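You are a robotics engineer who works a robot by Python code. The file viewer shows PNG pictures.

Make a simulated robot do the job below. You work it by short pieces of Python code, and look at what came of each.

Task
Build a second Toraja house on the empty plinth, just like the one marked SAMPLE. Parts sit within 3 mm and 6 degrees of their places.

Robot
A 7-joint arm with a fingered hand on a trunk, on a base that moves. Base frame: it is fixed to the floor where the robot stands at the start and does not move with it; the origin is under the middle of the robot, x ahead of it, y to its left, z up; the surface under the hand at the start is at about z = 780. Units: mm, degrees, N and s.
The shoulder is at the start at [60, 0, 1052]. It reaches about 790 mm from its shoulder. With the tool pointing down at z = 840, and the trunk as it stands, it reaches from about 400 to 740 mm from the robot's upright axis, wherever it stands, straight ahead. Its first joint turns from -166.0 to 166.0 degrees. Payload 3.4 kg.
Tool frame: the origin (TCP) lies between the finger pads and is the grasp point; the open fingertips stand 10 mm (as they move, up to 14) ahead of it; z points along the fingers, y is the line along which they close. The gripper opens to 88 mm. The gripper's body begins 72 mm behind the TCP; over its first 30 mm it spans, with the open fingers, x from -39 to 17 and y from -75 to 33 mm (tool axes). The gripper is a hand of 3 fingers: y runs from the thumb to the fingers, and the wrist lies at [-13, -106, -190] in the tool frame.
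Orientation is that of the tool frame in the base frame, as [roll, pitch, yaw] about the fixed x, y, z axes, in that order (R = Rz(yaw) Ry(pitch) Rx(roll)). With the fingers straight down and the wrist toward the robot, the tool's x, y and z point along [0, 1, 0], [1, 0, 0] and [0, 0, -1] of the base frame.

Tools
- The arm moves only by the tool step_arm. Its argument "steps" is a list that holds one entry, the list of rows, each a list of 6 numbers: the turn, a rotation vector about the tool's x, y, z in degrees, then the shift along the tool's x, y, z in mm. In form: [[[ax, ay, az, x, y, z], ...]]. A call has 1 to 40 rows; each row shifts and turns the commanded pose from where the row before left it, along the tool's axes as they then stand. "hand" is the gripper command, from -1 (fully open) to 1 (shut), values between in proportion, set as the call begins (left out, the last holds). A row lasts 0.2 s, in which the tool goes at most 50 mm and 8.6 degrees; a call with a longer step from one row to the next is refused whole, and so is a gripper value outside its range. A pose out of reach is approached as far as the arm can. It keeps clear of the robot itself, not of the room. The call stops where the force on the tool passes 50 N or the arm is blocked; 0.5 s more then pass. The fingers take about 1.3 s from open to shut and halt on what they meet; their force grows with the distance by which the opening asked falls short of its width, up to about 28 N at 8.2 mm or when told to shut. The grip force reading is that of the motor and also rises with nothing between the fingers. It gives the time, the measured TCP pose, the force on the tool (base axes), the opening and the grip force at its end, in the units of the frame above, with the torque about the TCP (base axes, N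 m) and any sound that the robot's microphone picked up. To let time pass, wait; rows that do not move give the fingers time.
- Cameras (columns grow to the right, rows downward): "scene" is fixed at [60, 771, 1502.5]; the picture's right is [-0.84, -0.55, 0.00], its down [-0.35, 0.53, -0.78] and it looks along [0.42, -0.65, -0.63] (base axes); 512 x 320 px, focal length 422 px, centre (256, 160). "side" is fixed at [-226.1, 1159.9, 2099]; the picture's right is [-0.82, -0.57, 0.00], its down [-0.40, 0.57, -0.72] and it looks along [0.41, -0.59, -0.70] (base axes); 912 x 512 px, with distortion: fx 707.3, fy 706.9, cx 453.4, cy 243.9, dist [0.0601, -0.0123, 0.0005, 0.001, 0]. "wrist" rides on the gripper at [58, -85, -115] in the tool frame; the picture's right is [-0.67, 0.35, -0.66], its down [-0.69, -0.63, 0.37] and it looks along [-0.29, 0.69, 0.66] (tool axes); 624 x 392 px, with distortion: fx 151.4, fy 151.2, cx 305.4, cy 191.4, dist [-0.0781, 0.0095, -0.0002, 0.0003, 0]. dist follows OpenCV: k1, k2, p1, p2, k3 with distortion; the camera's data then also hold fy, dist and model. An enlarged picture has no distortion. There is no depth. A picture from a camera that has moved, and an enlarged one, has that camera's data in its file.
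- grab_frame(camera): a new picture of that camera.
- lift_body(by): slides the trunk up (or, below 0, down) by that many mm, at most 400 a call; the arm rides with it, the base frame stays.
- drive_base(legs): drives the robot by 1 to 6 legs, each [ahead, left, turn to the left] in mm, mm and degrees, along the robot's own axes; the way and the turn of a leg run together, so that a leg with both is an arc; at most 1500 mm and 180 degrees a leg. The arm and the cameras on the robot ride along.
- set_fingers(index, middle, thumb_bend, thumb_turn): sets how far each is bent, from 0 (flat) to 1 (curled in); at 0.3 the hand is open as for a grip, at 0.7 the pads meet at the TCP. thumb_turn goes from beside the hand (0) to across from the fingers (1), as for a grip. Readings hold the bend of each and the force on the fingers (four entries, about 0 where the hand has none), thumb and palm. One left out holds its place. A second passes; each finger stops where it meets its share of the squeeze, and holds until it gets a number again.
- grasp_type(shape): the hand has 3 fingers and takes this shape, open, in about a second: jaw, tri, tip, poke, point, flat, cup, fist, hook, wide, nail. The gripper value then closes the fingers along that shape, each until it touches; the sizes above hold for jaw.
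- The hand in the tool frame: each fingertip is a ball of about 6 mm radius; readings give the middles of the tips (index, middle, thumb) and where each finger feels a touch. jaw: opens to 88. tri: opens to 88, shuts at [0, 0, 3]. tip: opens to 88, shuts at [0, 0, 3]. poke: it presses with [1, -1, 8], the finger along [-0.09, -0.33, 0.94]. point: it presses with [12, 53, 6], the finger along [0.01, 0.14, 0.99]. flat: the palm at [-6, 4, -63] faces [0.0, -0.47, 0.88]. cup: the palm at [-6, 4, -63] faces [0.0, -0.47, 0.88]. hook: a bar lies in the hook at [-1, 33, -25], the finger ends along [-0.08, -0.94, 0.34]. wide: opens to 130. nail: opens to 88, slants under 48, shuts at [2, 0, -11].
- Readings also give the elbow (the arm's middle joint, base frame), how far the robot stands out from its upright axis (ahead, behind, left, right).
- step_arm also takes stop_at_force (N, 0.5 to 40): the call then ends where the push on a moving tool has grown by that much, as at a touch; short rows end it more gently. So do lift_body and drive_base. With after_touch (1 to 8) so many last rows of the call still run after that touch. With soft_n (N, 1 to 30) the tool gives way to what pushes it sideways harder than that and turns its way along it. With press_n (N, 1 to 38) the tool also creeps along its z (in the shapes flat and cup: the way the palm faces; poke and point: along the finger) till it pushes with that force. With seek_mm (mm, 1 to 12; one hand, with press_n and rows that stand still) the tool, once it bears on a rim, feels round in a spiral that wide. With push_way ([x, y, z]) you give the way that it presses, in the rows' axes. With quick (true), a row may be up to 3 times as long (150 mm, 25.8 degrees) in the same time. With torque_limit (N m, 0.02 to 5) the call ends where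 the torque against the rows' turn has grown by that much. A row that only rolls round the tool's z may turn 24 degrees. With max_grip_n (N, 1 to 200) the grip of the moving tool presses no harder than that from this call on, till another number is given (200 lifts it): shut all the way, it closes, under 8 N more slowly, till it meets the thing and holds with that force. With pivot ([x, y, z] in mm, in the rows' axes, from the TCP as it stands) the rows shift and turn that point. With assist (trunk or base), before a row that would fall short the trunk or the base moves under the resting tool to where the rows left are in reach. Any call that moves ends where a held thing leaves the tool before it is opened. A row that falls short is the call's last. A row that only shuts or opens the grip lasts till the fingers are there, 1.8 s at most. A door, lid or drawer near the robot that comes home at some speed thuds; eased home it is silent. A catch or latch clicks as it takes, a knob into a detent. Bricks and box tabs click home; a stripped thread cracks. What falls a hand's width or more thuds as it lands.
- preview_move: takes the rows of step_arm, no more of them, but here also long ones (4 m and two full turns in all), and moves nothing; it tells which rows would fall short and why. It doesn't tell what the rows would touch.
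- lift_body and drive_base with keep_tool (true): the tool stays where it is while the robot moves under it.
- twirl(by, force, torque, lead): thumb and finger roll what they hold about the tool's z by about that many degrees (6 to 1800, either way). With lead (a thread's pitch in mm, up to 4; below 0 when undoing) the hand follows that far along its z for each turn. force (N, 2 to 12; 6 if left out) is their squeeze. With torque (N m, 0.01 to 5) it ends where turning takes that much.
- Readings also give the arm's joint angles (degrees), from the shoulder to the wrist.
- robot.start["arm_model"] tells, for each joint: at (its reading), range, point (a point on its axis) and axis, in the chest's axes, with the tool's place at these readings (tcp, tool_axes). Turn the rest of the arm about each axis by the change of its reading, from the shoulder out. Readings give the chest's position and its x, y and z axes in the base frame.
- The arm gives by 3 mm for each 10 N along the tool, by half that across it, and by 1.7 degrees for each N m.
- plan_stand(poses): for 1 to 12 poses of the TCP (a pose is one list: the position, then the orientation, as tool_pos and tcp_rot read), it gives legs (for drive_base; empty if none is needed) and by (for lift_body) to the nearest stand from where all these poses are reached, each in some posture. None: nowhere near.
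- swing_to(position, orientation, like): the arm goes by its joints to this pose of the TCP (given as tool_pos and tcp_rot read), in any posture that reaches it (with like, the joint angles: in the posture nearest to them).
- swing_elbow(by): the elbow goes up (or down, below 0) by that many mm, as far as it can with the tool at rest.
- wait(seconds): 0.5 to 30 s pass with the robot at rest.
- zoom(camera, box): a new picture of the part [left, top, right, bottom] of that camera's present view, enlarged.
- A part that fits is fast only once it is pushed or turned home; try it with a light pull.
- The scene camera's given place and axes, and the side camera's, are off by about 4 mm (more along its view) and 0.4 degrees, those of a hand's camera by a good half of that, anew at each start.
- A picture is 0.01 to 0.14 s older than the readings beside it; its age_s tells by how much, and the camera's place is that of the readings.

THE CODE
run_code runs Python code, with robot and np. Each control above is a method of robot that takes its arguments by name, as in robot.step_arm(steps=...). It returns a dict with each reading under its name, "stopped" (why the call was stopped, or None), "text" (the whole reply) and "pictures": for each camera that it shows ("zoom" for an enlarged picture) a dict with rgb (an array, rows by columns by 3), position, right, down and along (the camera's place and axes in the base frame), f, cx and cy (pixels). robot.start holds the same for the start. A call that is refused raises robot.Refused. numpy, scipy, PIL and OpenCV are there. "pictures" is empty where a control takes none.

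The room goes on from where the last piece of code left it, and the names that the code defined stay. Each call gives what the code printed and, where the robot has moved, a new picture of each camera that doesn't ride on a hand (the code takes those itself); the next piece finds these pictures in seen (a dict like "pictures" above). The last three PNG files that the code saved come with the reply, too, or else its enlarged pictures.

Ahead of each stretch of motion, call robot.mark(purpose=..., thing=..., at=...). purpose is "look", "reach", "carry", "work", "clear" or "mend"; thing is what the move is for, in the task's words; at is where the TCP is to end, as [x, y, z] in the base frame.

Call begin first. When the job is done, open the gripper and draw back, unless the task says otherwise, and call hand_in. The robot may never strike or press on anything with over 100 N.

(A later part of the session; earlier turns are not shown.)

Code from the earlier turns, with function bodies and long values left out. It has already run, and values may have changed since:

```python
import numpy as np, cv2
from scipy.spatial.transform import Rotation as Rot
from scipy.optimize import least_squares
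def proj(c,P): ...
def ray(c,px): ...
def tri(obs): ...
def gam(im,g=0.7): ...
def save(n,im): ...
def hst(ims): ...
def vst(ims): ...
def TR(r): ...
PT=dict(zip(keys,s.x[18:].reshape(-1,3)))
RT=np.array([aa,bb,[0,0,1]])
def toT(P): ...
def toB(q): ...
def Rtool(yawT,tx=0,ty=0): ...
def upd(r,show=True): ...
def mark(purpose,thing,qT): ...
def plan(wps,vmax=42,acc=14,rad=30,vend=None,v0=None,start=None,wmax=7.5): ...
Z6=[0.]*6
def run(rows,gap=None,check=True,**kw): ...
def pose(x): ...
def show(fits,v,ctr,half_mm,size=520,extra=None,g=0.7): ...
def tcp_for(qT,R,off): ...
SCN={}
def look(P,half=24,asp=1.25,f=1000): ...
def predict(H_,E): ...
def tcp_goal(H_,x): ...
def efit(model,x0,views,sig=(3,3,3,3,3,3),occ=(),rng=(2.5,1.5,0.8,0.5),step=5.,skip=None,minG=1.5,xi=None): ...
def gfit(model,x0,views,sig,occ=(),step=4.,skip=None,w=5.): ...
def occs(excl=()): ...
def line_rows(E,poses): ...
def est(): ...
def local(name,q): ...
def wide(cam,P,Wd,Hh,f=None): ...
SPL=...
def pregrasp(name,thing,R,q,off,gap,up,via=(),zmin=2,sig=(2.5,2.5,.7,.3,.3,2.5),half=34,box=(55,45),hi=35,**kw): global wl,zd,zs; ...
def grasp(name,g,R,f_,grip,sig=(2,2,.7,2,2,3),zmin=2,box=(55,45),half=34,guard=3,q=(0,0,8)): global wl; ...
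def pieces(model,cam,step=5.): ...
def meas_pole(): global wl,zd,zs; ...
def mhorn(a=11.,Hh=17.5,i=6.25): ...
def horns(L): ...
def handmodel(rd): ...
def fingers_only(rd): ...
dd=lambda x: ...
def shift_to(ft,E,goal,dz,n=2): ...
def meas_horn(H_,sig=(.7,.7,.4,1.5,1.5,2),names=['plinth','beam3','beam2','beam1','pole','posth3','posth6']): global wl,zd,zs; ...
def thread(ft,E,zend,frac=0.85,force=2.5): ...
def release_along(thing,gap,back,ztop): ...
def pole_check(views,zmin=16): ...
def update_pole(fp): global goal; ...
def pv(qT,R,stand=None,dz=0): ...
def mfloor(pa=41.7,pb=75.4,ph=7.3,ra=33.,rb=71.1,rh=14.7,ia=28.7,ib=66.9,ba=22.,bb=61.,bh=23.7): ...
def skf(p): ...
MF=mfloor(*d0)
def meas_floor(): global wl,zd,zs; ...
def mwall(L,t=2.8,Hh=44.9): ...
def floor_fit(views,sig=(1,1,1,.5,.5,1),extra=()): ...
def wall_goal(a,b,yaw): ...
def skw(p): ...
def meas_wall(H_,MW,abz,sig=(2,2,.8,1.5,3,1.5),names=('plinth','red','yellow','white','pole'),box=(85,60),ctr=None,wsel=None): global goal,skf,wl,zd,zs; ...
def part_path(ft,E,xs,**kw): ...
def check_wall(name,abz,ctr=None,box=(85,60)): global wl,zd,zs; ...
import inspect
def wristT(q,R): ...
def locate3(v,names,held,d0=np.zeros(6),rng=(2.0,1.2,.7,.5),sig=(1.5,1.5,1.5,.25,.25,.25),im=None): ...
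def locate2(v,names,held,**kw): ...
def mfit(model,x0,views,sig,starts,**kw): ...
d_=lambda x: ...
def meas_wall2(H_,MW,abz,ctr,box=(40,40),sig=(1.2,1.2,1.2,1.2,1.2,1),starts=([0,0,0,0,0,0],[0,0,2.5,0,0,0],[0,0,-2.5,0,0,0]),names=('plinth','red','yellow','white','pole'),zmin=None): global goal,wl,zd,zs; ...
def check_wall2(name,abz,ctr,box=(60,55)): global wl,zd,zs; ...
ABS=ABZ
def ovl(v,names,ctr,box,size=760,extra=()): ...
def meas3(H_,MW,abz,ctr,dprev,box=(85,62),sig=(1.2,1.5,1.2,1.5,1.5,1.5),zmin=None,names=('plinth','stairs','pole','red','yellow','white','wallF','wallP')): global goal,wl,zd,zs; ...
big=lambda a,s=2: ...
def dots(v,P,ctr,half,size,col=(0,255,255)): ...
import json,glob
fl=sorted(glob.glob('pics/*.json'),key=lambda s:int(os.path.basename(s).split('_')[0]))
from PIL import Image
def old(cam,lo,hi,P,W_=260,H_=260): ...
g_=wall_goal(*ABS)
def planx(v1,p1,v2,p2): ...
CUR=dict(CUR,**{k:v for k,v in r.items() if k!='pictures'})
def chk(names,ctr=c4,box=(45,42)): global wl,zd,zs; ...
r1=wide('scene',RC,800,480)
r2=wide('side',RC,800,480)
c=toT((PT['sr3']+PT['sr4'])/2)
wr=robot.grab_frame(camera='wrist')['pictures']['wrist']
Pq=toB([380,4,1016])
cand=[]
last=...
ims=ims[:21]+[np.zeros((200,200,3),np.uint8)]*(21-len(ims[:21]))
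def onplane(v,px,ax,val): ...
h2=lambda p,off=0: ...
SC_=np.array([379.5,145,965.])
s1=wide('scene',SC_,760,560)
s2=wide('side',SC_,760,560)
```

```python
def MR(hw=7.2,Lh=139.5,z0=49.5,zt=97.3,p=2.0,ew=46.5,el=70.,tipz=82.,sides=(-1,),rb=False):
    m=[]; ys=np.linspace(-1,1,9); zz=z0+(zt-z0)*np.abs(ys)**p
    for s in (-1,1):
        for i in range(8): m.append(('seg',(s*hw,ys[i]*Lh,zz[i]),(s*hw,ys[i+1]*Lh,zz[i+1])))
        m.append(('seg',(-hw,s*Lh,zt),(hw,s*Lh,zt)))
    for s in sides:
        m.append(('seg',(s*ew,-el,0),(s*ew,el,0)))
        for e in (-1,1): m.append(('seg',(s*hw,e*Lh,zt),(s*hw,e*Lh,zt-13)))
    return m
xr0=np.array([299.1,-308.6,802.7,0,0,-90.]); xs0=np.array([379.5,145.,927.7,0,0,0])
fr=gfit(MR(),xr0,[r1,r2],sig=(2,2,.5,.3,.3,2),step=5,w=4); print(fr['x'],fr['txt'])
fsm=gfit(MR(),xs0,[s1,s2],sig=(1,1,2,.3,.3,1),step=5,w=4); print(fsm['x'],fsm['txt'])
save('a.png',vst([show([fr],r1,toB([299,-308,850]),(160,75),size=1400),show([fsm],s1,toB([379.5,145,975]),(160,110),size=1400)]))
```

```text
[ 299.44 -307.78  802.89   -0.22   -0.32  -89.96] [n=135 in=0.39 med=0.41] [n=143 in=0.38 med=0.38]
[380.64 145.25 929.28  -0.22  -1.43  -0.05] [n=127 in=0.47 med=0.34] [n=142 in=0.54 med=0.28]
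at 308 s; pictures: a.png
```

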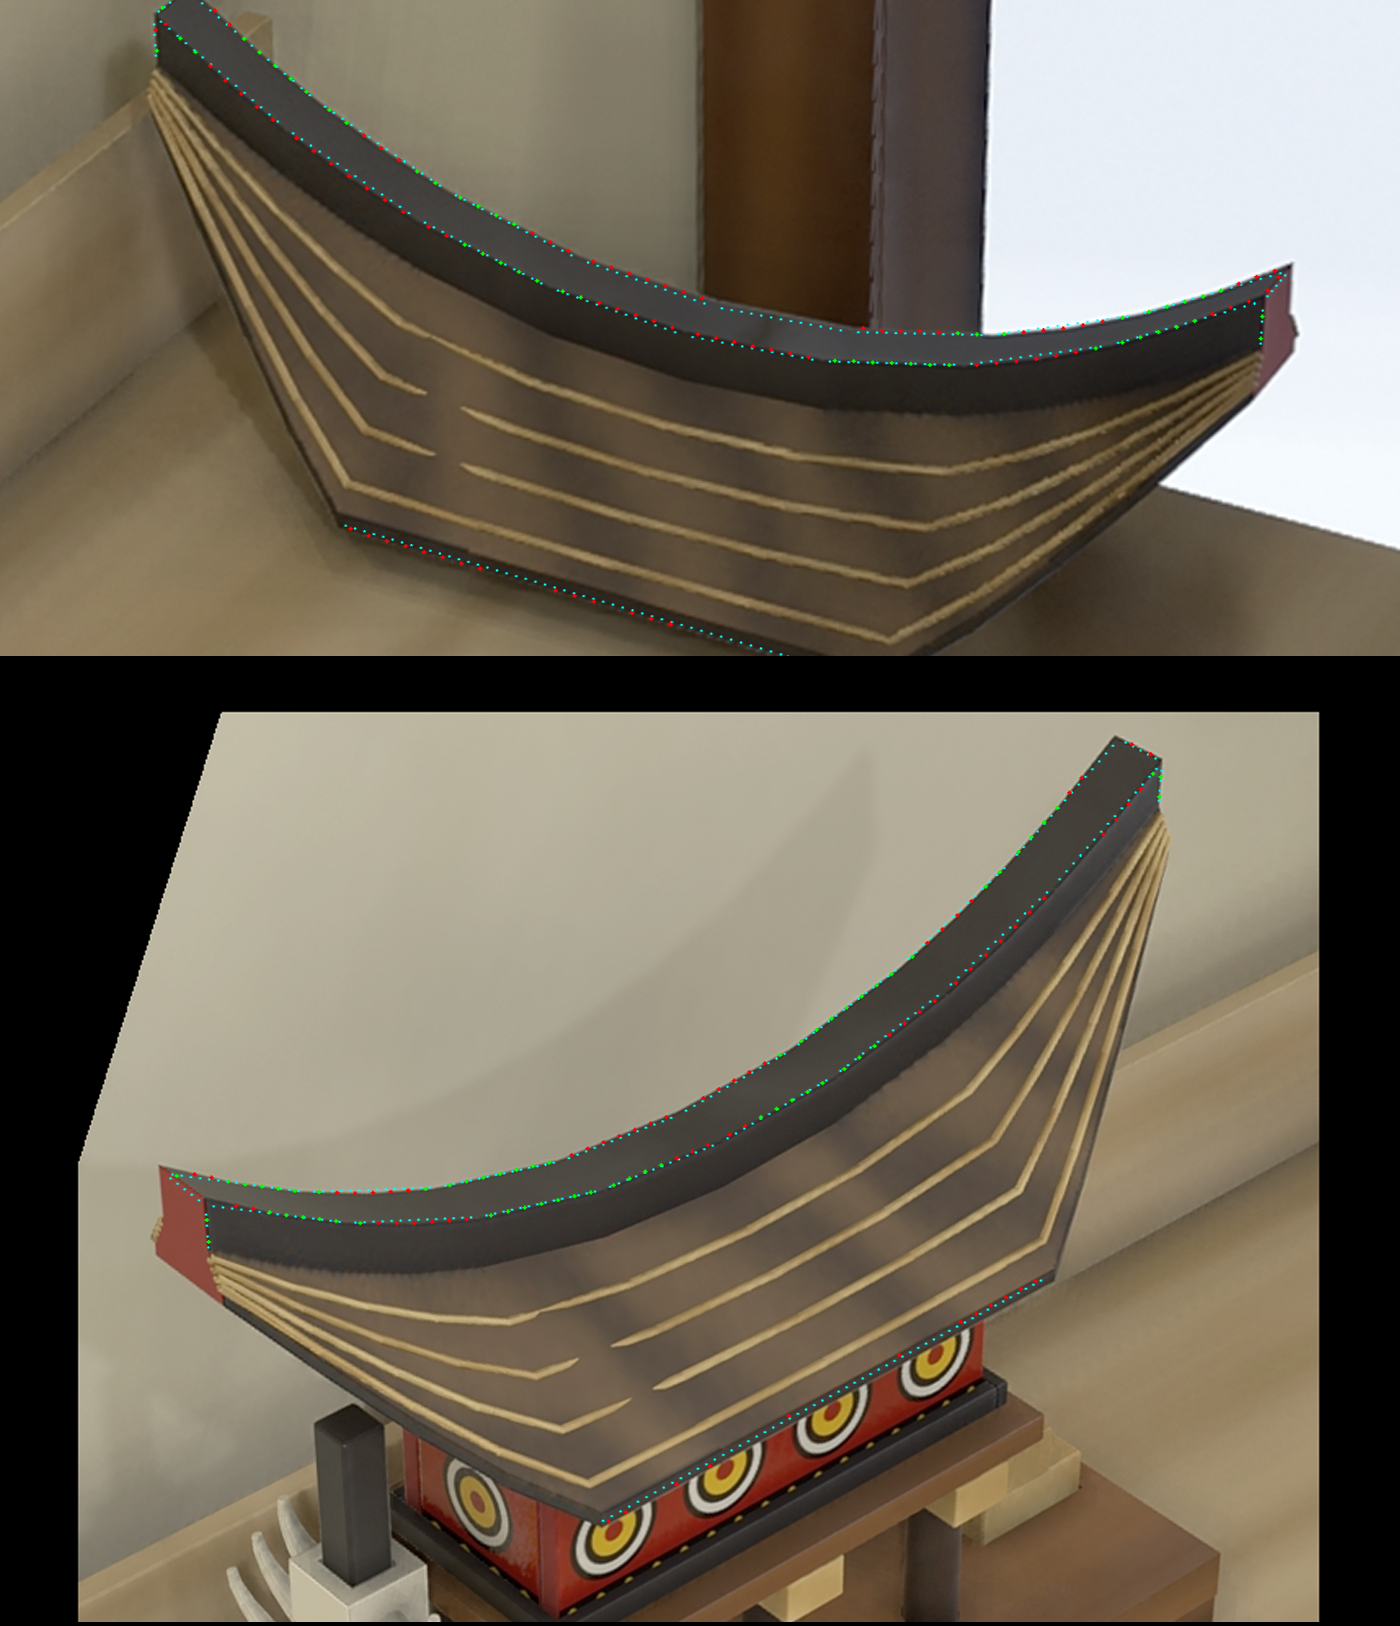

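```python
def MR2(q,sides=(-1,)):
    hw,Lh,ew,el=q[:4]; zz=np.r_[q[4:9][::-1],q[5:9]]; ys=np.linspace(-1,1,9); zt=q[8]; m=[]
    for s in (-1,1):
        for i in range(8): m.append(('seg',(s*hw,ys[i]*Lh,zz[i]),(s*hw,ys[i+1]*Lh,zz[i+1])))
        m.append(('seg',(-hw,s*Lh,zt),(hw,s*Lh,zt)))
    for s in sides:
        m.append(('seg',(s*ew,-el,0),(s*ew,el,0)))
        for e in (-1,1): m.append(('seg',(s*hw,e*Lh,zt),(s*hw,e*Lh,zt-13)))
    return m
q=np.array([7.3,139.7,47.5,70.5,51.2,53.5,62.2,77.,99.]); xr=np.array([299.3,-308.2,802.5,0,0,-90.]); xs_=np.array([379.5,145.3,927.5,0,0,-0.1])
for w_ in (2.0,1.4,1.0,0.7):
    F=[efit(MR2(q),x,vs,sig=[1e-4]*6,rng=(w_,),step=5) for x,vs in ((xr,[r1,r2]),(xs_,[s1,s2]))]
    base=pieces(MR2(q),np.zeros(3))[:,3]; J=[]
    for k in range(9):
        d=q.copy(); d[k]+=1e-4; J.append((pieces(MR2(d),np.zeros(3))[:,3]-base)/1e-4)
    J=np.array(J); IDX=[[np.linalg.norm(m[1][:,None]-base[None],axis=2).argmin(1) for m in f['M']] for f in F]
    def res(y):
        out=[]
        for f,x,ix in zip(F,(xr+np.r_[y[9:12],0,0,y[12]],xs_+np.r_[y[13:15],0,0,0,y[15]]),IDX):
            t,Rp=pose(x)
            for m,i in zip(f['M'],ix): out.append(((proj(m[0],(m[1]+np.tensordot(y[:9],J,1)[i])@Rp.T+t)-m[2])*m[3]).sum(1)/m[4])
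        r=np.concatenate(out)/0.2; return np.r_[np.sign(r)*np.sqrt(np.log1p(r*r)),y[:9]/2,y[9:13]/np.array([2,2,1,1]),(xs_[:2]+y[13:15]-[379.3,145.3])/.3,y[15]/.3]
    o=least_squares(res,np.zeros(16)); q=q+o.x[:9]; xr=xr+np.r_[o.x[9:12],0,0,o.x[12]]; xs_=xs_+np.r_[o.x[13:15],0,0,0,o.x[15]]; print(q,xr,xs_)
QR=q.copy(); MRF=MR2(QR)
fr=gfit(MRF,xr,[r1,r2],sig=(1,1,.3,.2,.2,1),step=5,w=1.5); print(fr['x'],fr['txt'])
fsm=gfit(MRF,xs_,[s1,s2],sig=(1,1,1,.3,.3,1),step=5,w=1.5); print(fsm['x'],fsm['txt'])
save('a.png',vst([show([fr],r1,toB([299,-308,845]),(160,90),size=1200),show([fsm],s2,toB([379.5,145,975]),(150,115),size=1200)]))
```

```text
[  7.69 139.82  47.11  70.63  51.99  54.14  62.12  76.44  99.29] [ 299.69 -309.51  800.51    0.      0.    -90.16] [379.62 144.87 927.5    0.     0.     0.07]
[  7.7  139.82  47.09  70.64  52.03  54.17  62.15  76.47  99.28] [ 299.79 -309.63  800.4     0.      0.    -90.18] [379.59 144.88 927.5    0.     0.     0.07]
[  7.69 139.82  47.12  70.64  52.02  54.16  62.15  76.46  99.27] [ 299.8  -309.63  800.41    0.      0.    -90.18] [379.6  144.87 927.5    0.     0.     0.07]
[  7.69 139.83  47.13  70.64  52.01  54.15  62.15  76.47  99.27] [ 299.8  -309.63  800.41    0.      0.    -90.18] [379.61 144.86 927.5    0.     0.     0.08]
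[ 299.7  -309.51  800.46    0.03    0.03  -90.2 ] [n=154 in=0.82 med=0.11] [n=154 in=0.71 med=0.15]
[379.45 144.88 927.58  -0.01   0.09   0.08] [n=154 in=0.85 med=0.10] [n=147 in=0.61 med=0.18]
at 308 s; pictures: a.png
```

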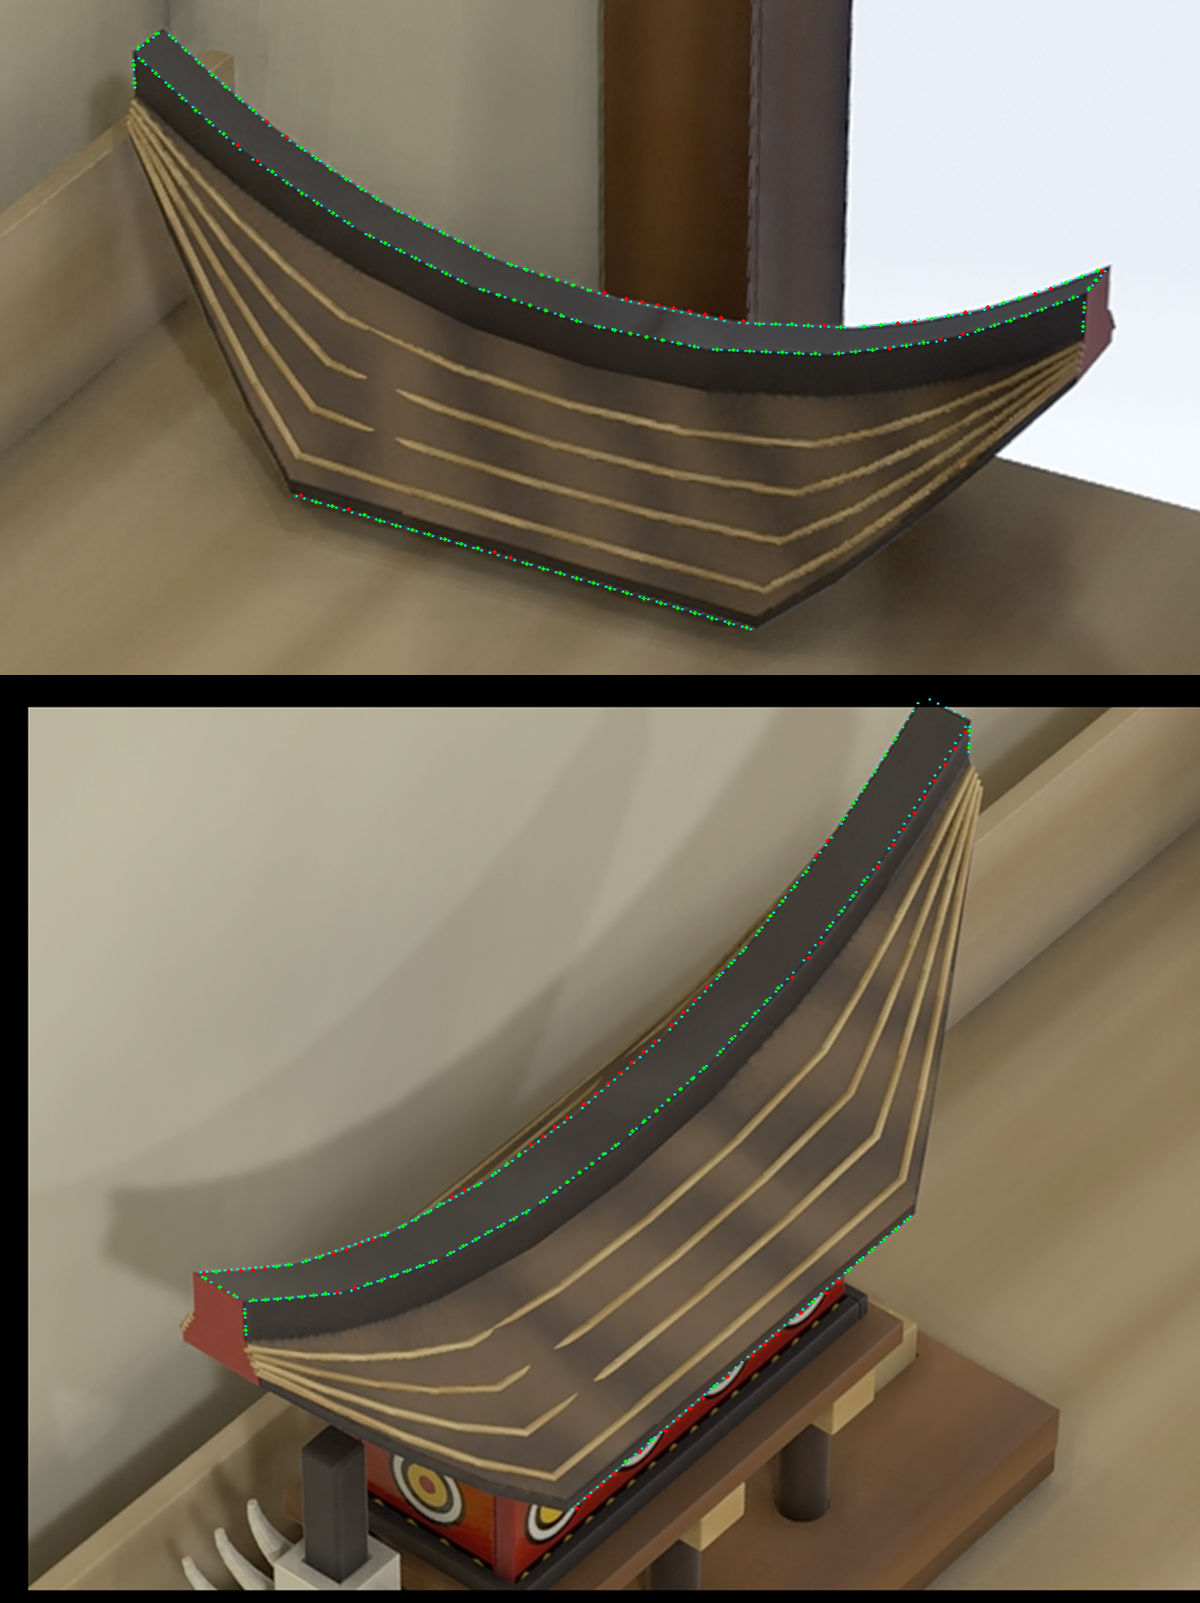

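```python
SCN['wallS']['x']=g_+[0.3,0,1.5,0,0,0]
SCN['roof']=dict(x=np.r_[fr['x'][:3],0,0,fr['x'][5]],model=MRF); XS=fsm['x'].copy()
R=Rtool(-90.2,0,12); QRF=[0,0,45.5]; ORF=(-1.0,-0.5,2.8); g0=tcp_for(local('roof',QRF),R,ORF); print(g0)
E=est(); p=toT(E[0])
w1_=[(p+[0,-2,8],E[1]),(p+[0,-3,34],E[1])]
via=[(p+[0,-3,58],None),([150,-185,990],Rtool(0,0,6)),(np.r_[g0[:2],950],R),(g0+[0,0,27],R)]
rowsA=plan(w1_,start=E,vend=20,rad=5); rowsB=plan(w1_+via,start=E,rad=[4,10,22,60,40]); print(len(rowsA),len(rowsB)); print(robot.preview_move(steps=[rowsB])['text'][:500])
print(pv(g0,R)); print(pv(g0+[0,0,150],R)); print(pv([0,0,976],Rtool(0,0,12)))
```

```text
[ 300.09 -310.01  848.91]
2 29
every row is in reach
fingertips at the last pose, as now bent (base frame): [[779.0, -76.0, 875.0], [766.0, -79.0, 871.0], [766.0, -43.0, 874.0]]
would fall short: row 5, 6, 7, 8 (row 5: joint 6, 7 at its end (1 is at the shoulder); short by 48.0 mm and 21.0 degrees; another posture of the arm reaches the last pose; with assist the robot looks for a place from which the rows are in reach)
would fall short: row 3, 4, 5, 6, 7, 8 (row 3: joint 6 at its end (1 is at the shoulder); short by 7.0 mm and 3.0 degrees; the last pose is in reach with the trunk moved by 100.0 mm; with assist the robot looks for a place from which the rows are in 
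every row is in reach
at 308 s; pictures: scene, side
```

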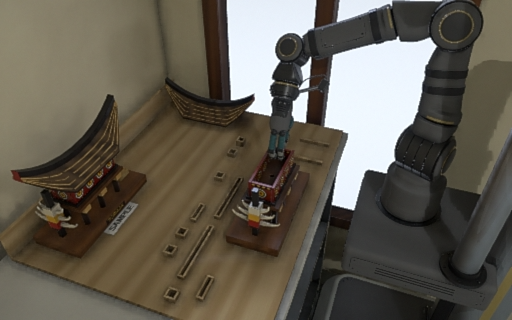

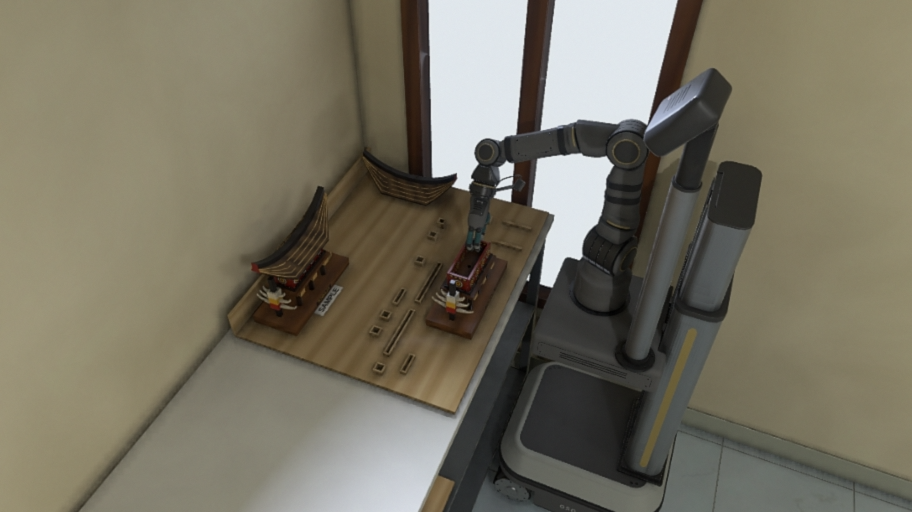

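```python
Rp_=Rtool(0,0,12)
chain=[(p+[0,-3,58],E[1]),(np.array([75,-120,990.]),Rtool(45,0,3)),(np.array([150,-185,990.]),Rtool(0,0,6)),(np.array([225,-247,970.]),Rtool(-45,0,9)),(np.r_[g0[:2],950],R),(g0+[0,0,27],R),(g0,R),(g0+[0,0,35],R),(g0+[-20,10,90],R),(np.array([240,-262,1000.]),Rtool(-80,0,12)),(np.array([160,-175,1008.]),Rtool(-53,0,12)),(np.array([80,-87,1008.]),Rtool(-27,0,12)),(np.array([0,0,1008.]),Rp_),(np.array([0,0,976.]),Rp_),(np.array([0,0,1030.]),Rp_)]
print(robot.preview_move(steps=[line_rows(E,chain)])['text'][:600])
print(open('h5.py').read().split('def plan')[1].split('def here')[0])
```

```text
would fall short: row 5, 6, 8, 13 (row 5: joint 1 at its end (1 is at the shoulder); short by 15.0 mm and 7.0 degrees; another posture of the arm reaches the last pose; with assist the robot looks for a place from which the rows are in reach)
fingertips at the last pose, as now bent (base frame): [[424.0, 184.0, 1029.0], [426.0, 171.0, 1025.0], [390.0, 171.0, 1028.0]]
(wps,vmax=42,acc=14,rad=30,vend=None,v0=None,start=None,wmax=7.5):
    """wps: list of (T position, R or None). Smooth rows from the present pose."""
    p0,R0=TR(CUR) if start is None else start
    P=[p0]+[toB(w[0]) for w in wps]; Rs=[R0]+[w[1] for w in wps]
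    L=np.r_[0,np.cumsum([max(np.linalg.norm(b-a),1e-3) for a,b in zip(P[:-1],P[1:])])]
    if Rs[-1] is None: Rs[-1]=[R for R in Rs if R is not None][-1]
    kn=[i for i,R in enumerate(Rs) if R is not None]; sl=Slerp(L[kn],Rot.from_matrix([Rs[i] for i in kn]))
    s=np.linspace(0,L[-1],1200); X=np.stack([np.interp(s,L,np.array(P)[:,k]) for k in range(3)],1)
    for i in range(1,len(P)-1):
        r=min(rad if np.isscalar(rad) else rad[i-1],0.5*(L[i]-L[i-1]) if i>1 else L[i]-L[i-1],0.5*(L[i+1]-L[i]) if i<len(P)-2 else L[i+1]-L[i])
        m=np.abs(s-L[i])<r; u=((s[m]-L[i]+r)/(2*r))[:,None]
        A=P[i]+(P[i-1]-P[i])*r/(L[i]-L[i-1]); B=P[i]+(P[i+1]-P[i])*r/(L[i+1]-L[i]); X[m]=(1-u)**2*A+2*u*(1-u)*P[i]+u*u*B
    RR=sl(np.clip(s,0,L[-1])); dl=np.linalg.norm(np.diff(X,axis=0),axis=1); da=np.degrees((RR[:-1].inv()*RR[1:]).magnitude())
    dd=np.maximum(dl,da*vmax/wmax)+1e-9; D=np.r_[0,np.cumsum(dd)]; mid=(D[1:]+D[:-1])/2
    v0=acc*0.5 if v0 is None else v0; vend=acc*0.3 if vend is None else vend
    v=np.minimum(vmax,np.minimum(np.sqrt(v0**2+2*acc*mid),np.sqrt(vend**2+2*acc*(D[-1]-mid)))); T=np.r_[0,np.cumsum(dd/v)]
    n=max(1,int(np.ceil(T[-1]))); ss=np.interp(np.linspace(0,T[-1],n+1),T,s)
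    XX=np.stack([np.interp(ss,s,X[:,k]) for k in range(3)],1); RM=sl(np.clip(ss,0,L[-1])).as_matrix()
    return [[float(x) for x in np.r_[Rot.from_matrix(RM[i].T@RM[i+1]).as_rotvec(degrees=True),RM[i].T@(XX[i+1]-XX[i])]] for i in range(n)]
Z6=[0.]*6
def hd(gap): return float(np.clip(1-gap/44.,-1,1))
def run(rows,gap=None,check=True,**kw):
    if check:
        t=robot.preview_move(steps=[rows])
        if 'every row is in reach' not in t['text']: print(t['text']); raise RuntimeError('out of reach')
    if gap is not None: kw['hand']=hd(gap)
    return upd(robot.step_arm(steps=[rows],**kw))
at 308 s; pictures: scene, side
```

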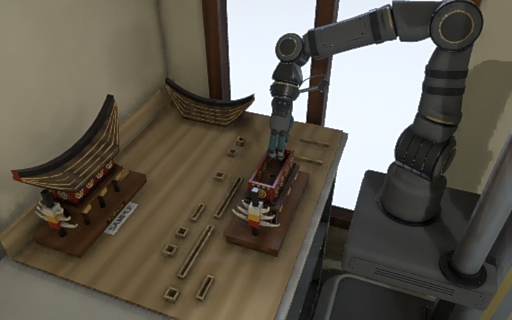

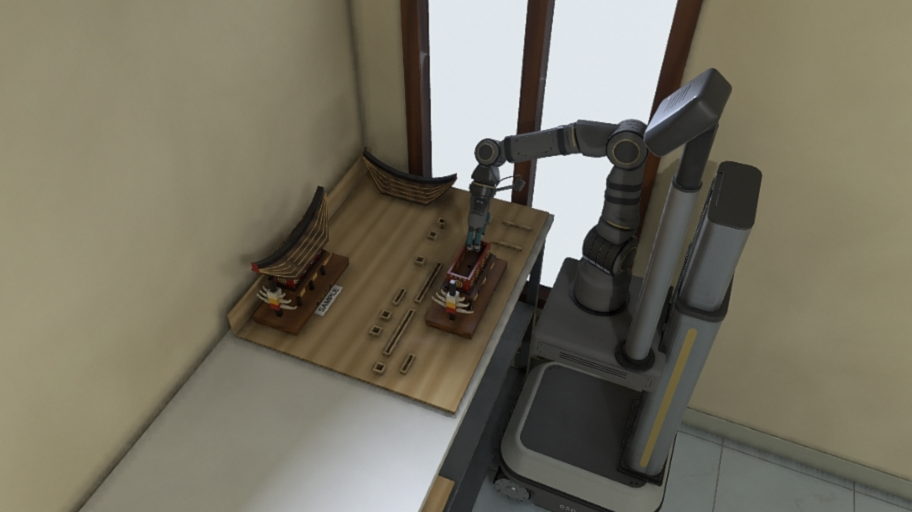

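```python
AM=robot.start['arm_model']
def fk(q):
    Rm=np.eye(3); t=np.zeros(3); pts=[]
    for i in range(7):
        a=np.array(AM['axis'][i]); a=a/np.linalg.norm(a); pt=np.array(AM['point'][i]); pts.append(Rm@pt+t)
        Ri=Rot.from_rotvec(a*np.radians(q[i]-AM['at'][i])).as_matrix(); t=t+Rm@(pt-Ri@pt); Rm=Rm@Ri
    C=np.array(CUR['chest position']); A=np.array(CUR['chest axes']).T
    return toT(C+A@(Rm@np.array(AM['tcp'])+t)),A@Rm@np.array(AM['tool_axes']).T,[toT(C+A@x) for x in pts]
q0=np.array(CUR['joint angles']); print(fk(q0)[0],toT(TR(CUR)[0]),fk(q0)[2][3],toT(np.array(CUR['elbow'])))
def ik(pT,R,qs,w=0.02):
    def f(q):
        P,Rq,_=fk(q); return np.r_[P-pT,Rot.from_matrix(R.T@Rq).as_rotvec(degrees=True)*3,(q-qs)*w]
    o=least_squares(f,qs,bounds=np.array(AM['range']).T); return o.x,np.abs(o.fun[:6]).max()
qn=np.array([15,45,0,50,0,60,80.])
for nm,(P_,R_) in dict(hi=(g0+[-30,20,130],R),pre=(g0+[0,0,27],R),g=(g0,R),up=(g0+[0,0,35],R),mid=(np.array([240,-262,1000.]),Rtool(-80,0,12)),place=(np.array([0,0,976.]),Rp_)).items(): print(nm,*ik(P_,R_,qn))
qa,_=ik(p+[0,-3,80],E[1],q0); qb,_=ik(g0+[-30,20,130],R,qn); print(qa,qb)
for u in np.linspace(0,1,9):
    P_,R_,pts=fk(qa+(qb-qa)*u); print(round(u,2),np.round(P_),'z axis',np.round(RT@R_[:,2],2),'elbow',np.round(pts[3]),'wrist',np.round(pts[5]),'cam',np.round(P_+RT@R_@[58,-85,-115]))
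```

```text
[ -1.57 -53.7  924.79] [ -1.33 -55.9  924.2 ] [-286.45 -185.84 1205.  ] [-286.93 -186.84 1206.8 ]
hi [ -0.79  47.29 -16.14  38.54 -23.47  79.17  86.66] 0.007139083427895263
pre [  0.94  58.86 -17.57  37.84 -21.45  69.24  91.  ] 0.00673794634077483
g [  0.15  59.44 -18.09  42.01 -21.75  65.25  93.37] 0.005783568614472943
up [  1.22  58.9  -17.44  36.22 -21.3   70.58  90.23] 0.008646547316594822
mid [ -2.16  29.96  -9.73  61.83 -29.58  69.52  84.3 ] 0.007643818436907145
place [-20.01 -30.3    2.31 132.24  -4.86  39.73  28.96] 0.015442860946017984
[116.03  17.02 121.22 106.77  22.53  79.25 -87.84] [ -0.79  47.29 -16.14  38.54 -23.47  79.17  86.66]
0.0 [  -1.  -59. 1004.] z axis [-0. -0. -1.] elbow [-298. -200. 1202.] wrist [  12. -164. 1194.] cam [ -59. -143. 1120.]
0.12 [  28.  -98. 1025.] z axis [-0.14  0.05 -0.99] elbow [-283. -223. 1194.] wrist [  29. -211. 1211.] cam [ -40. -163. 1148.]
0.25 [  60. -139. 1026.] z axis [-0.29  0.16 -0.94] elbow [-259. -242. 1184.] wrist [  53. -256. 1209.] cam [  -3. -182. 1160.]
0.38 [  94. -177. 1008.] z axis [-0.4   0.3  -0.86] elbow [-227. -252. 1171.] wrist [  82. -291. 1193.] cam [  49. -199. 1154.]
0.5 [ 129. -211.  978.] z axis [-0.43  0.43 -0.79] elbow [-192. -251. 1157.] wrist [ 114. -311. 1171.] cam [ 111. -214. 1131.]
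0.62 [ 163. -243.  945.] z axis [-0.37  0.51 -0.78] elbow [-157. -239. 1142.] wrist [ 146. -314. 1150.] cam [ 173. -227. 1098.]
0.75 [ 196. -272.  925.] z axis [-0.23  0.47 -0.85] elbow [-125. -216. 1127.] wrist [ 177. -296. 1140.] cam [ 228. -236. 1071.]
0.88 [ 231. -293.  932.] z axis [-0.04  0.3  -0.95] elbow [-100. -182. 1113.] wrist [ 202. -254. 1144.] cam [ 273. -234. 1069.]
1.0 [ 270. -290.  979.] z axis [ 0.21 -0.   -0.98] elbow [ -85. -141. 1100.] wrist [ 219. -184. 1162.] cam [ 303. -205. 1103.]
at 308 s; pictures: none, as the robot has not moved
```

```python
def simsw(zs_,Pe,Re,show_=False):
    qa,_=ik(np.r_[p[:2]+[0,-3],zs_],E[1],q0); qb,e=ik(np.array(Pe,float),Re,qn); out=[]
    for u in np.linspace(0,1,21):
        P_,R_,pts=fk(qa+(qb-qa)*u); out.append(np.r_[P_,pts[3],pts[5],P_+RT@R_@[58,-85,-115]])
    out=np.array(out); print(Pe,'err %.2f'%e,np.round(qb),'min z tcp %.0f at'%out[:,2].min(),np.round(out[out[:,2].argmin(),:2]),'min b tcp/elbow/wrist/cam',np.round(out[:,[1,4,7,10]].min(0)))
    if show_: print(np.round(out[::2,:3]))
    return qb
for Pe,yaw in (([230,-255,1030],-75),([200,-230,1040],-60),([170,-205,1030],-45),([140,-180,1020],-20),([120,-160,1010],0)): simsw(985,Pe,Rtool(yaw,0,9))
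```

```text
[230, -255, 1030] err 0.01 [ -1.  28.  -8.  58. -29.  74.  76.] min z tcp 961 at [ 153. -210.] min b tcp/elbow/wrist/cam [-255. -222. -236. -166.]
[200, -230, 1040] err 0.01 [  4.  15.   1.  75. -29.  64.  66.] min z tcp 959 at [  97. -154.] min b tcp/elbow/wrist/cam [-230. -205. -192. -143.]
[170, -205, 1030] err 0.01 [  9.   4.   5.  90. -22.  54.  52.] min z tcp 940 at [  72. -131.] min b tcp/elbow/wrist/cam [-205. -199. -171. -143.]
[140, -180, 1020] err 0.02 [  9.  -4.   0. 101.   0.  45.  14.] min z tcp 927 at [  59. -108.] min b tcp/elbow/wrist/cam [-180. -199. -183. -143.]
[120, -160, 1010] err 0.02 [  7.  -6.  -5. 105.  19.  47. -18.] min z tcp 925 at [ 54. -94.] min b tcp/elbow/wrist/cam [-160. -199. -202. -143.]
at 308 s; pictures: none, as the robot has not moved
```

```python
Re=Rtool(-75,0,9); Pe=np.array([230,-255,1030.]); qb=simsw(992,Pe,Re)
E=est(); p=toT(E[0]); mark('clear','short wall',np.r_[p[:2]+[0,-3],992])
r=run(plan([(p+[0,-2.5,7],E[1]),(np.r_[p[:2]+[0,-3],992],E[1])],start=E,rad=5,vend=10))
zs=wide('scene',[0,0,900],560,560); zd=wide('side',[0,0,900],560,560)
mark('reach','roof',g0)
r=robot.swing_to(position=[float(v) for v in toB(Pe)],orientation=[float(v) for v in Rot.from_matrix(Re).as_euler('xyz',degrees=True)],like=[float(v) for v in qb]); upd(r)
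print(toT(np.array(CUR['elbow'])))
zs=wide('scene',[0,0,900],560,560); zd=wide('side',[0,0,900],560,560)
for n,abz in (('wallS',ABS),('wallP',(0,64.3,-90)),('wallN',(-25.5,0,0)),('wallF',(25.5,0,0))):
    g_=wall_goal(*abz); f=gfit(SCN[n]['model'],g_+[0,0,1.5,0,0,0],[zs,zd],sig=(.6,.5,.4,2,2,.5),occ=occs([n]),step=3,skip=lambda p:p[:,2]<10,w=2.5); print(n,f['x']-g_,f['txt'])
save('a.png',hst([gam(zs['rgb']),gam(zd['rgb'])]))
```

```text
[ 230. -255. 1030.] err 0.01 [ -1.  28.  -8.  58. -29.  74.  76.] min z tcp 962 at [ 154. -210.] min b tcp/elbow/wrist/cam [-255. -223. -237. -166.]
t=309.0 T=[ -2.56 -57.26 991.5 ] yaw=90.0 rot=[-179.8, -0.2, -167.4] F=[-0.4, 1.2, 0.3] gap=19.7 ff=[0.0, 0.1, 0.1, 0.0, 0.0, 0.0] q=[116.2, 17.1, 121.3, 109.0, 22.7, 77.4, -88.8] stop=None
t=312.6 T=[ 231.76 -254.86 1030.6 ] yaw=-75.1 rot=[179.9, -9.0, 27.6] F=[-0.1, 0.1, 0.7] gap=19.7 ff=[0.1, 0.1, 0.0, 0.1, 0.0, 0.0] q=[-1.6, 28.6, -8.3, 57.8, -28.8, 74.1, 76.1] stop=None
[-145.91 -135.27 1162.4 ]
wallS [ 0.32 -0.91  1.83 -1.91 -0.58  0.29] [n=39 in=0.87 med=0.10] [n=39 in=0.87 med=0.07]
wallP [ 1.27  1.03  1.21  1.83 -0.18 -0.84] [n=30 in=0.97 med=0.09] [n=30 in=0.93 med=0.11]
wallN [ 0.19  0.14  1.69  0.11 -0.39 -0.85] [n=101 in=0.68 med=0.20] [n=101 in=0.66 med=0.17]
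wallF [ 0.34 -0.05  1.59  0.08 -0.4  -0.18] [n=99 in=0.66 med=0.10] [n=101 in=0.64 med=0.12]
at 313 s; pictures: scene, side, a.png
```

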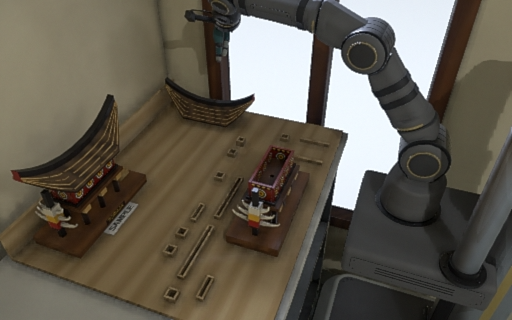

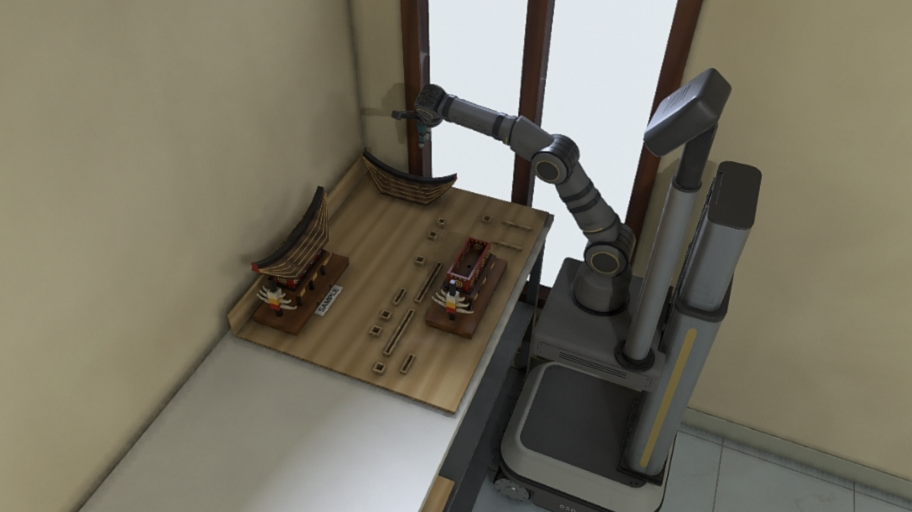

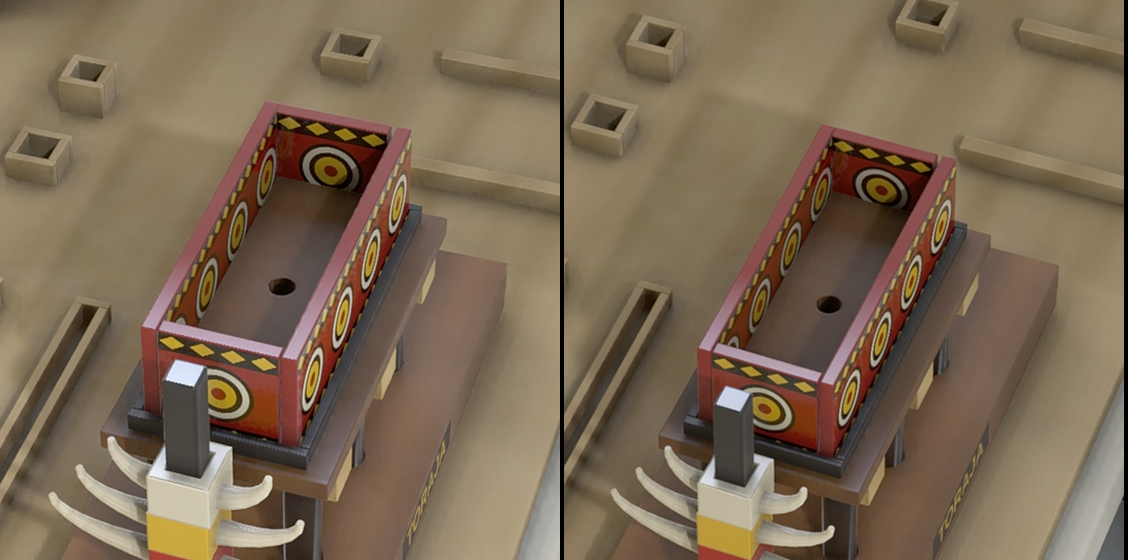

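```python
f=gfit(MF,SCN['floor']['x'],[zs,zd],sig=(1,1,.15,.1,.1,1),occ=occs(['floor']),skip=skf,step=4,w=2.5); print('floor',f['x'],f['txt']); SCN['floor']['x']=np.r_[f['x'][:3],0,0,f['x'][5]]
def MTOP(a1,a2,b1,b2,t=5.6):
    m=[]
    for a in (a1,a1+t,a2-t,a2): m.append(('seg',(a,-66,0),(a,66,0)))
    for b in (b1,b1+t,b2-t,b2): m.append(('seg',(-21,b,0),(21,b,0)))
    return m
ftop=gfit(MTOP(-28.3,28.3,-67.1,67.1),np.array([-0.3,0,927.5,0,0,-0.6]),[zs,zd],sig=(1.5,1.5,.2,.1,.1,1.5),step=4,w=2.5); print('top',ftop['x'],ftop['txt'])
save('b.png',hst([show([ftop,f],zs,toB([0,0,905]),(62,72),size=700),show([ftop,f],zd,toB([0,0,905]),(62,72),size=700)]))
SCN['roof']['x']=np.r_[fr['x'][:3],0,0,fr['x'][5]]
g,R,f_=pregrasp('roof','roof',R,QRF,ORF,36,27,via=[],zmin=-1,half=48,box=(130,85),hi=55,sig=(2.5,2.5,1.5,.3,.3,1.5))
```

```text
floor [ -0.09  -0.22 873.8    0.29   0.23  -1.12] [n=155 in=0.80 med=0.13] [n=151 in=0.68 med=0.17]
top [ -0.32   0.05 927.44   0.12  -0.01  -0.77] [n=168 in=0.65 med=0.20] [n=168 in=0.61 med=0.22]
t=315.1 T=[ 296.9  -310.78  875.9 ] yaw=-90.0 rot=[179.9, -12.2, 12.7] F=[-0.1, 0.1, 0.6] gap=32.5 ff=[0.0, 0.1, 0.0, 0.0, 0.0, 0.1] q=[2.3, 56.6, -12.4, 41.3, -26.9, 68.2, 93.2] stop=None
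roof by reading [ 0.47 -0.11  0.31  0.06 -0.3   0.13] [0.2  0.04 0.18 0.11 0.09 0.04] [n=114 in=0.82 med=0.07]
to go [  3.42   0.62 -26.68] [[4.8, 23.9, 3.1], [-8.7, 24.2, 4.6], [0.0, -24.5, 3.4]]
at 315 s; pictures: scene, side, b.png, a.png
```

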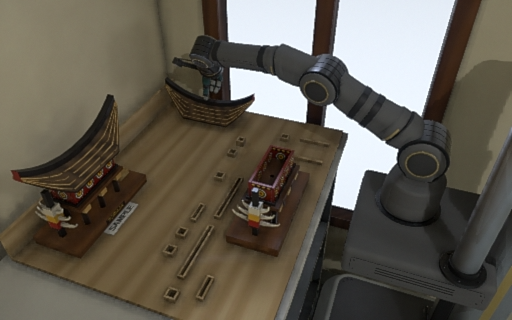

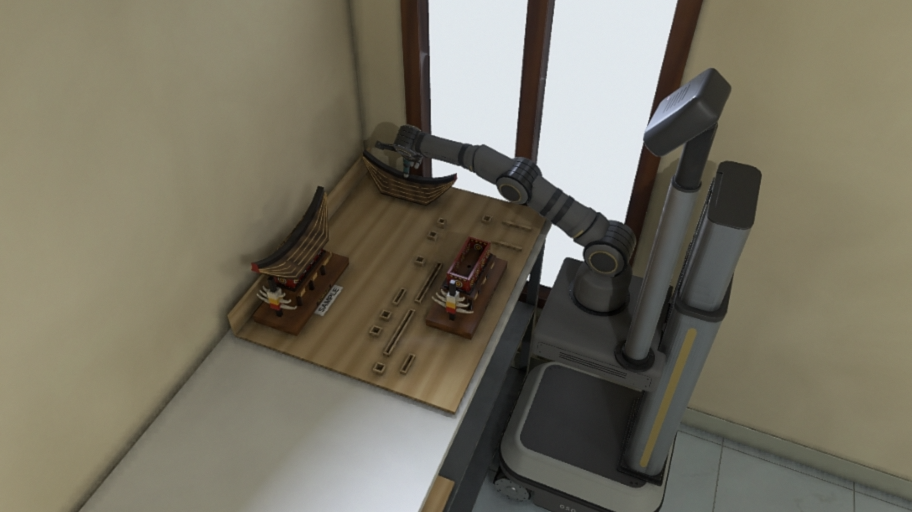

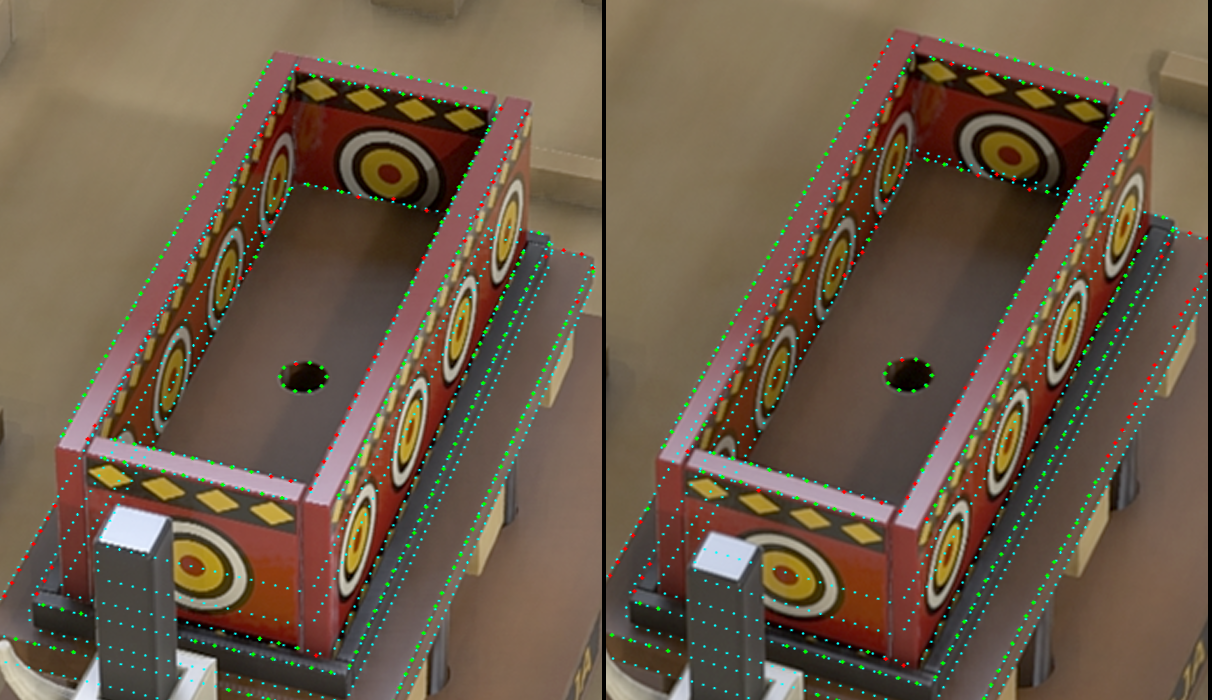

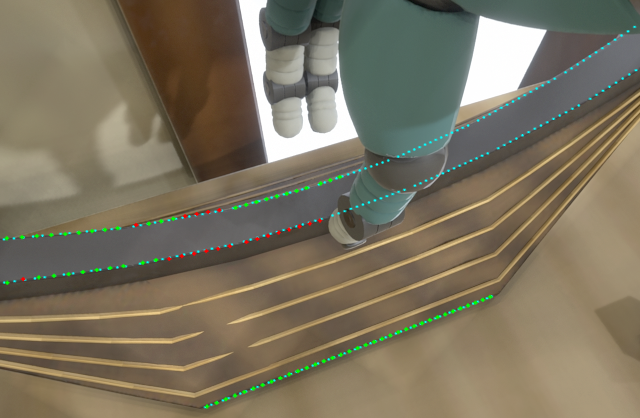

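```python
mark('reach','roof',g); SCN['floor']['x'][5]=-1.0
HR=grasp('roof',g,R,f_,22,zmin=-1,box=(130,85),half=48,q=(0,0,40),sig=(1.5,1.5,1,.5,.5,1.5))
print(CUR['text'][:480])
```

```text
t=316.8 T=[ 302.37 -310.16  849.4 ] yaw=-90.1 rot=[-179.8, -11.9, 12.5] F=[0.1, -0.5, 0.6] gap=32.5 ff=[0.1, 0.0, 0.0, 0.1, 0.0, 0.1] q=[2.3, 59.1, -12.4, 41.5, -26.6, 66.2, 94.6] stop=None
t=318.3 T=[ 302.41 -309.97  849.3 ] yaw=-90.0 rot=[-179.9, -11.9, 12.6] F=[-1.4, -0.1, 0.3] gap=10.0 ff=[11.5, 9.1, 0.0, 0.0, 19.3, 0.1] q=[2.3, 59.2, -12.5, 41.5, -26.7, 66.2, 94.6] stop=None
[[5.0, 10.8, 3.8], [-8.6, 12.2, 4.4], [-0.5, -11.8, 2.6]] [[4.5, 8.0, 3.6], [-12.0, 10.3, 7.2], [0.3, -7.8, 3.4]]
held [-0.1   1.39  0.26  0.13  0.17  0.08] [0.81 0.04 0.16 0.11 0.24 0.07] [n=99 in=0.88 med=0.07]
in hand [-12.25  -1.66  46.75]
t: 318.3
tool_pos: [772.1, -61.8, 849.3]
tcp_rot: [-179.9, -11.9, 12.6]
force: [-1.4, -0.1, 0.3]
mean force: [0.01, -0.27, 0.47]
ft_torque: [-0.04, 0.07, 0.0]
finger_gap: 10.0
finger_force: 21.7
shape: jaw
bend: [0.66, 0.64, 0.66, 1.0]
finger forces: [11.5, 9.1, 0.0, 0.0, 19.3, 0.1]
fingertips: [[5.0, 10.8, 3.8], [-8.6, 12.2, 4.4], [-0.5, -11.8, 2.6]]
touch: [[4.5, 8.0, 3.6], [-12.0, 10.3, 7.2], [0.3, -7.8, 3.4]]
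joint angles: [2.3, 59.2, -12.5, 41.5, -26.7, 66.2, 94.6]
elbow
at 318 s; pictures: scene, side, a.png
```

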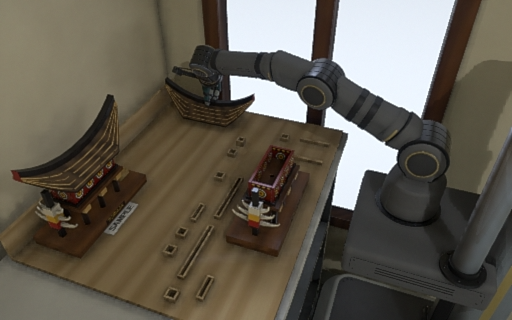

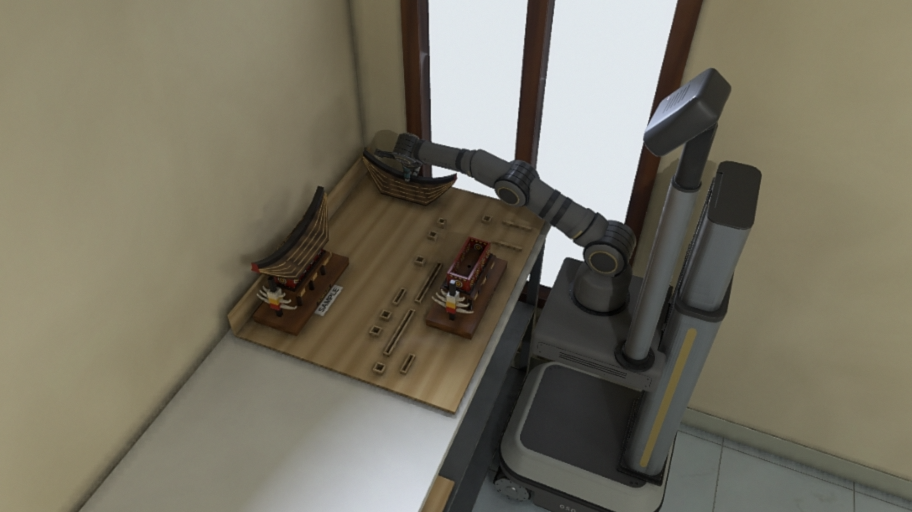

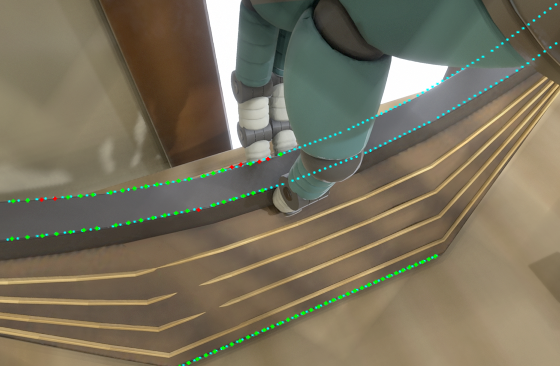

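```python
E=TR(CUR); p=toT(E[0]); GR=np.array([-0.2,0.0,927.5,0,0,-0.9]); mark('carry','roof',tcp_goal(HR,GR)[0]); ROOF=SCN.pop('roof')
r=run(plan([(p+[0,0,10],E[1]),(p+[-3,0,24],E[1])],start=E,vmax=9,acc=4,v0=3,vend=5,rad=5)+[Z6]*3); print(r['mean force'],r['ft_torque'],r['fingertips'],r['touch'])
x0=predict(HR,TR(CUR)); wl=look(x0[:3]+[0,0,40],half=48,f=950); r1=wide('scene',x0[:3]+[0,0,45],800,480); r2=wide('side',x0[:3]+[0,0,45],800,480)
fr2=gfit(MRF,x0,[wl],sig=(2,2,2,4,4,4),occ=occs(),step=5,w=8); print(fr2['x']-x0,fr2['txt'])
save('a.png',hst([show([fr2],wl,toB(x0[:3]+[0,0,40]),(130,85),size=700),show([fr2],r1,toB(x0[:3]+[0,0,45]),(160,95),size=800)]))
```

```text
t=319.8 T=[ 298.88 -309.28  873.2 ] yaw=-90.1 rot=[-179.8, -11.9, 12.5] F=[0.9, -0.1, -1.8] gap=8.4 ff=[13.5, 8.5, 0.1, 0.0, 21.4, 0.0] q=[2.4, 57.2, -12.4, 40.6, -26.2, 68.5, 92.9] stop=None
[0.01, -0.1, -1.85] [-0.01, 0.02, -0.01] [[5.0, 10.8, 3.8], [-8.6, 12.2, 4.4], [0.2, -11.1, 1.8]] [[5.1, 8.4, 2.8], [-8.9, 9.6, 4.8], [0.2, -7.1, 3.1]]
[ 0.56 -1.52  1.62 -0.22 -2.9   0.46] [n=79 in=0.92 med=0.05]
at 320 s; pictures: scene, side, a.png
```

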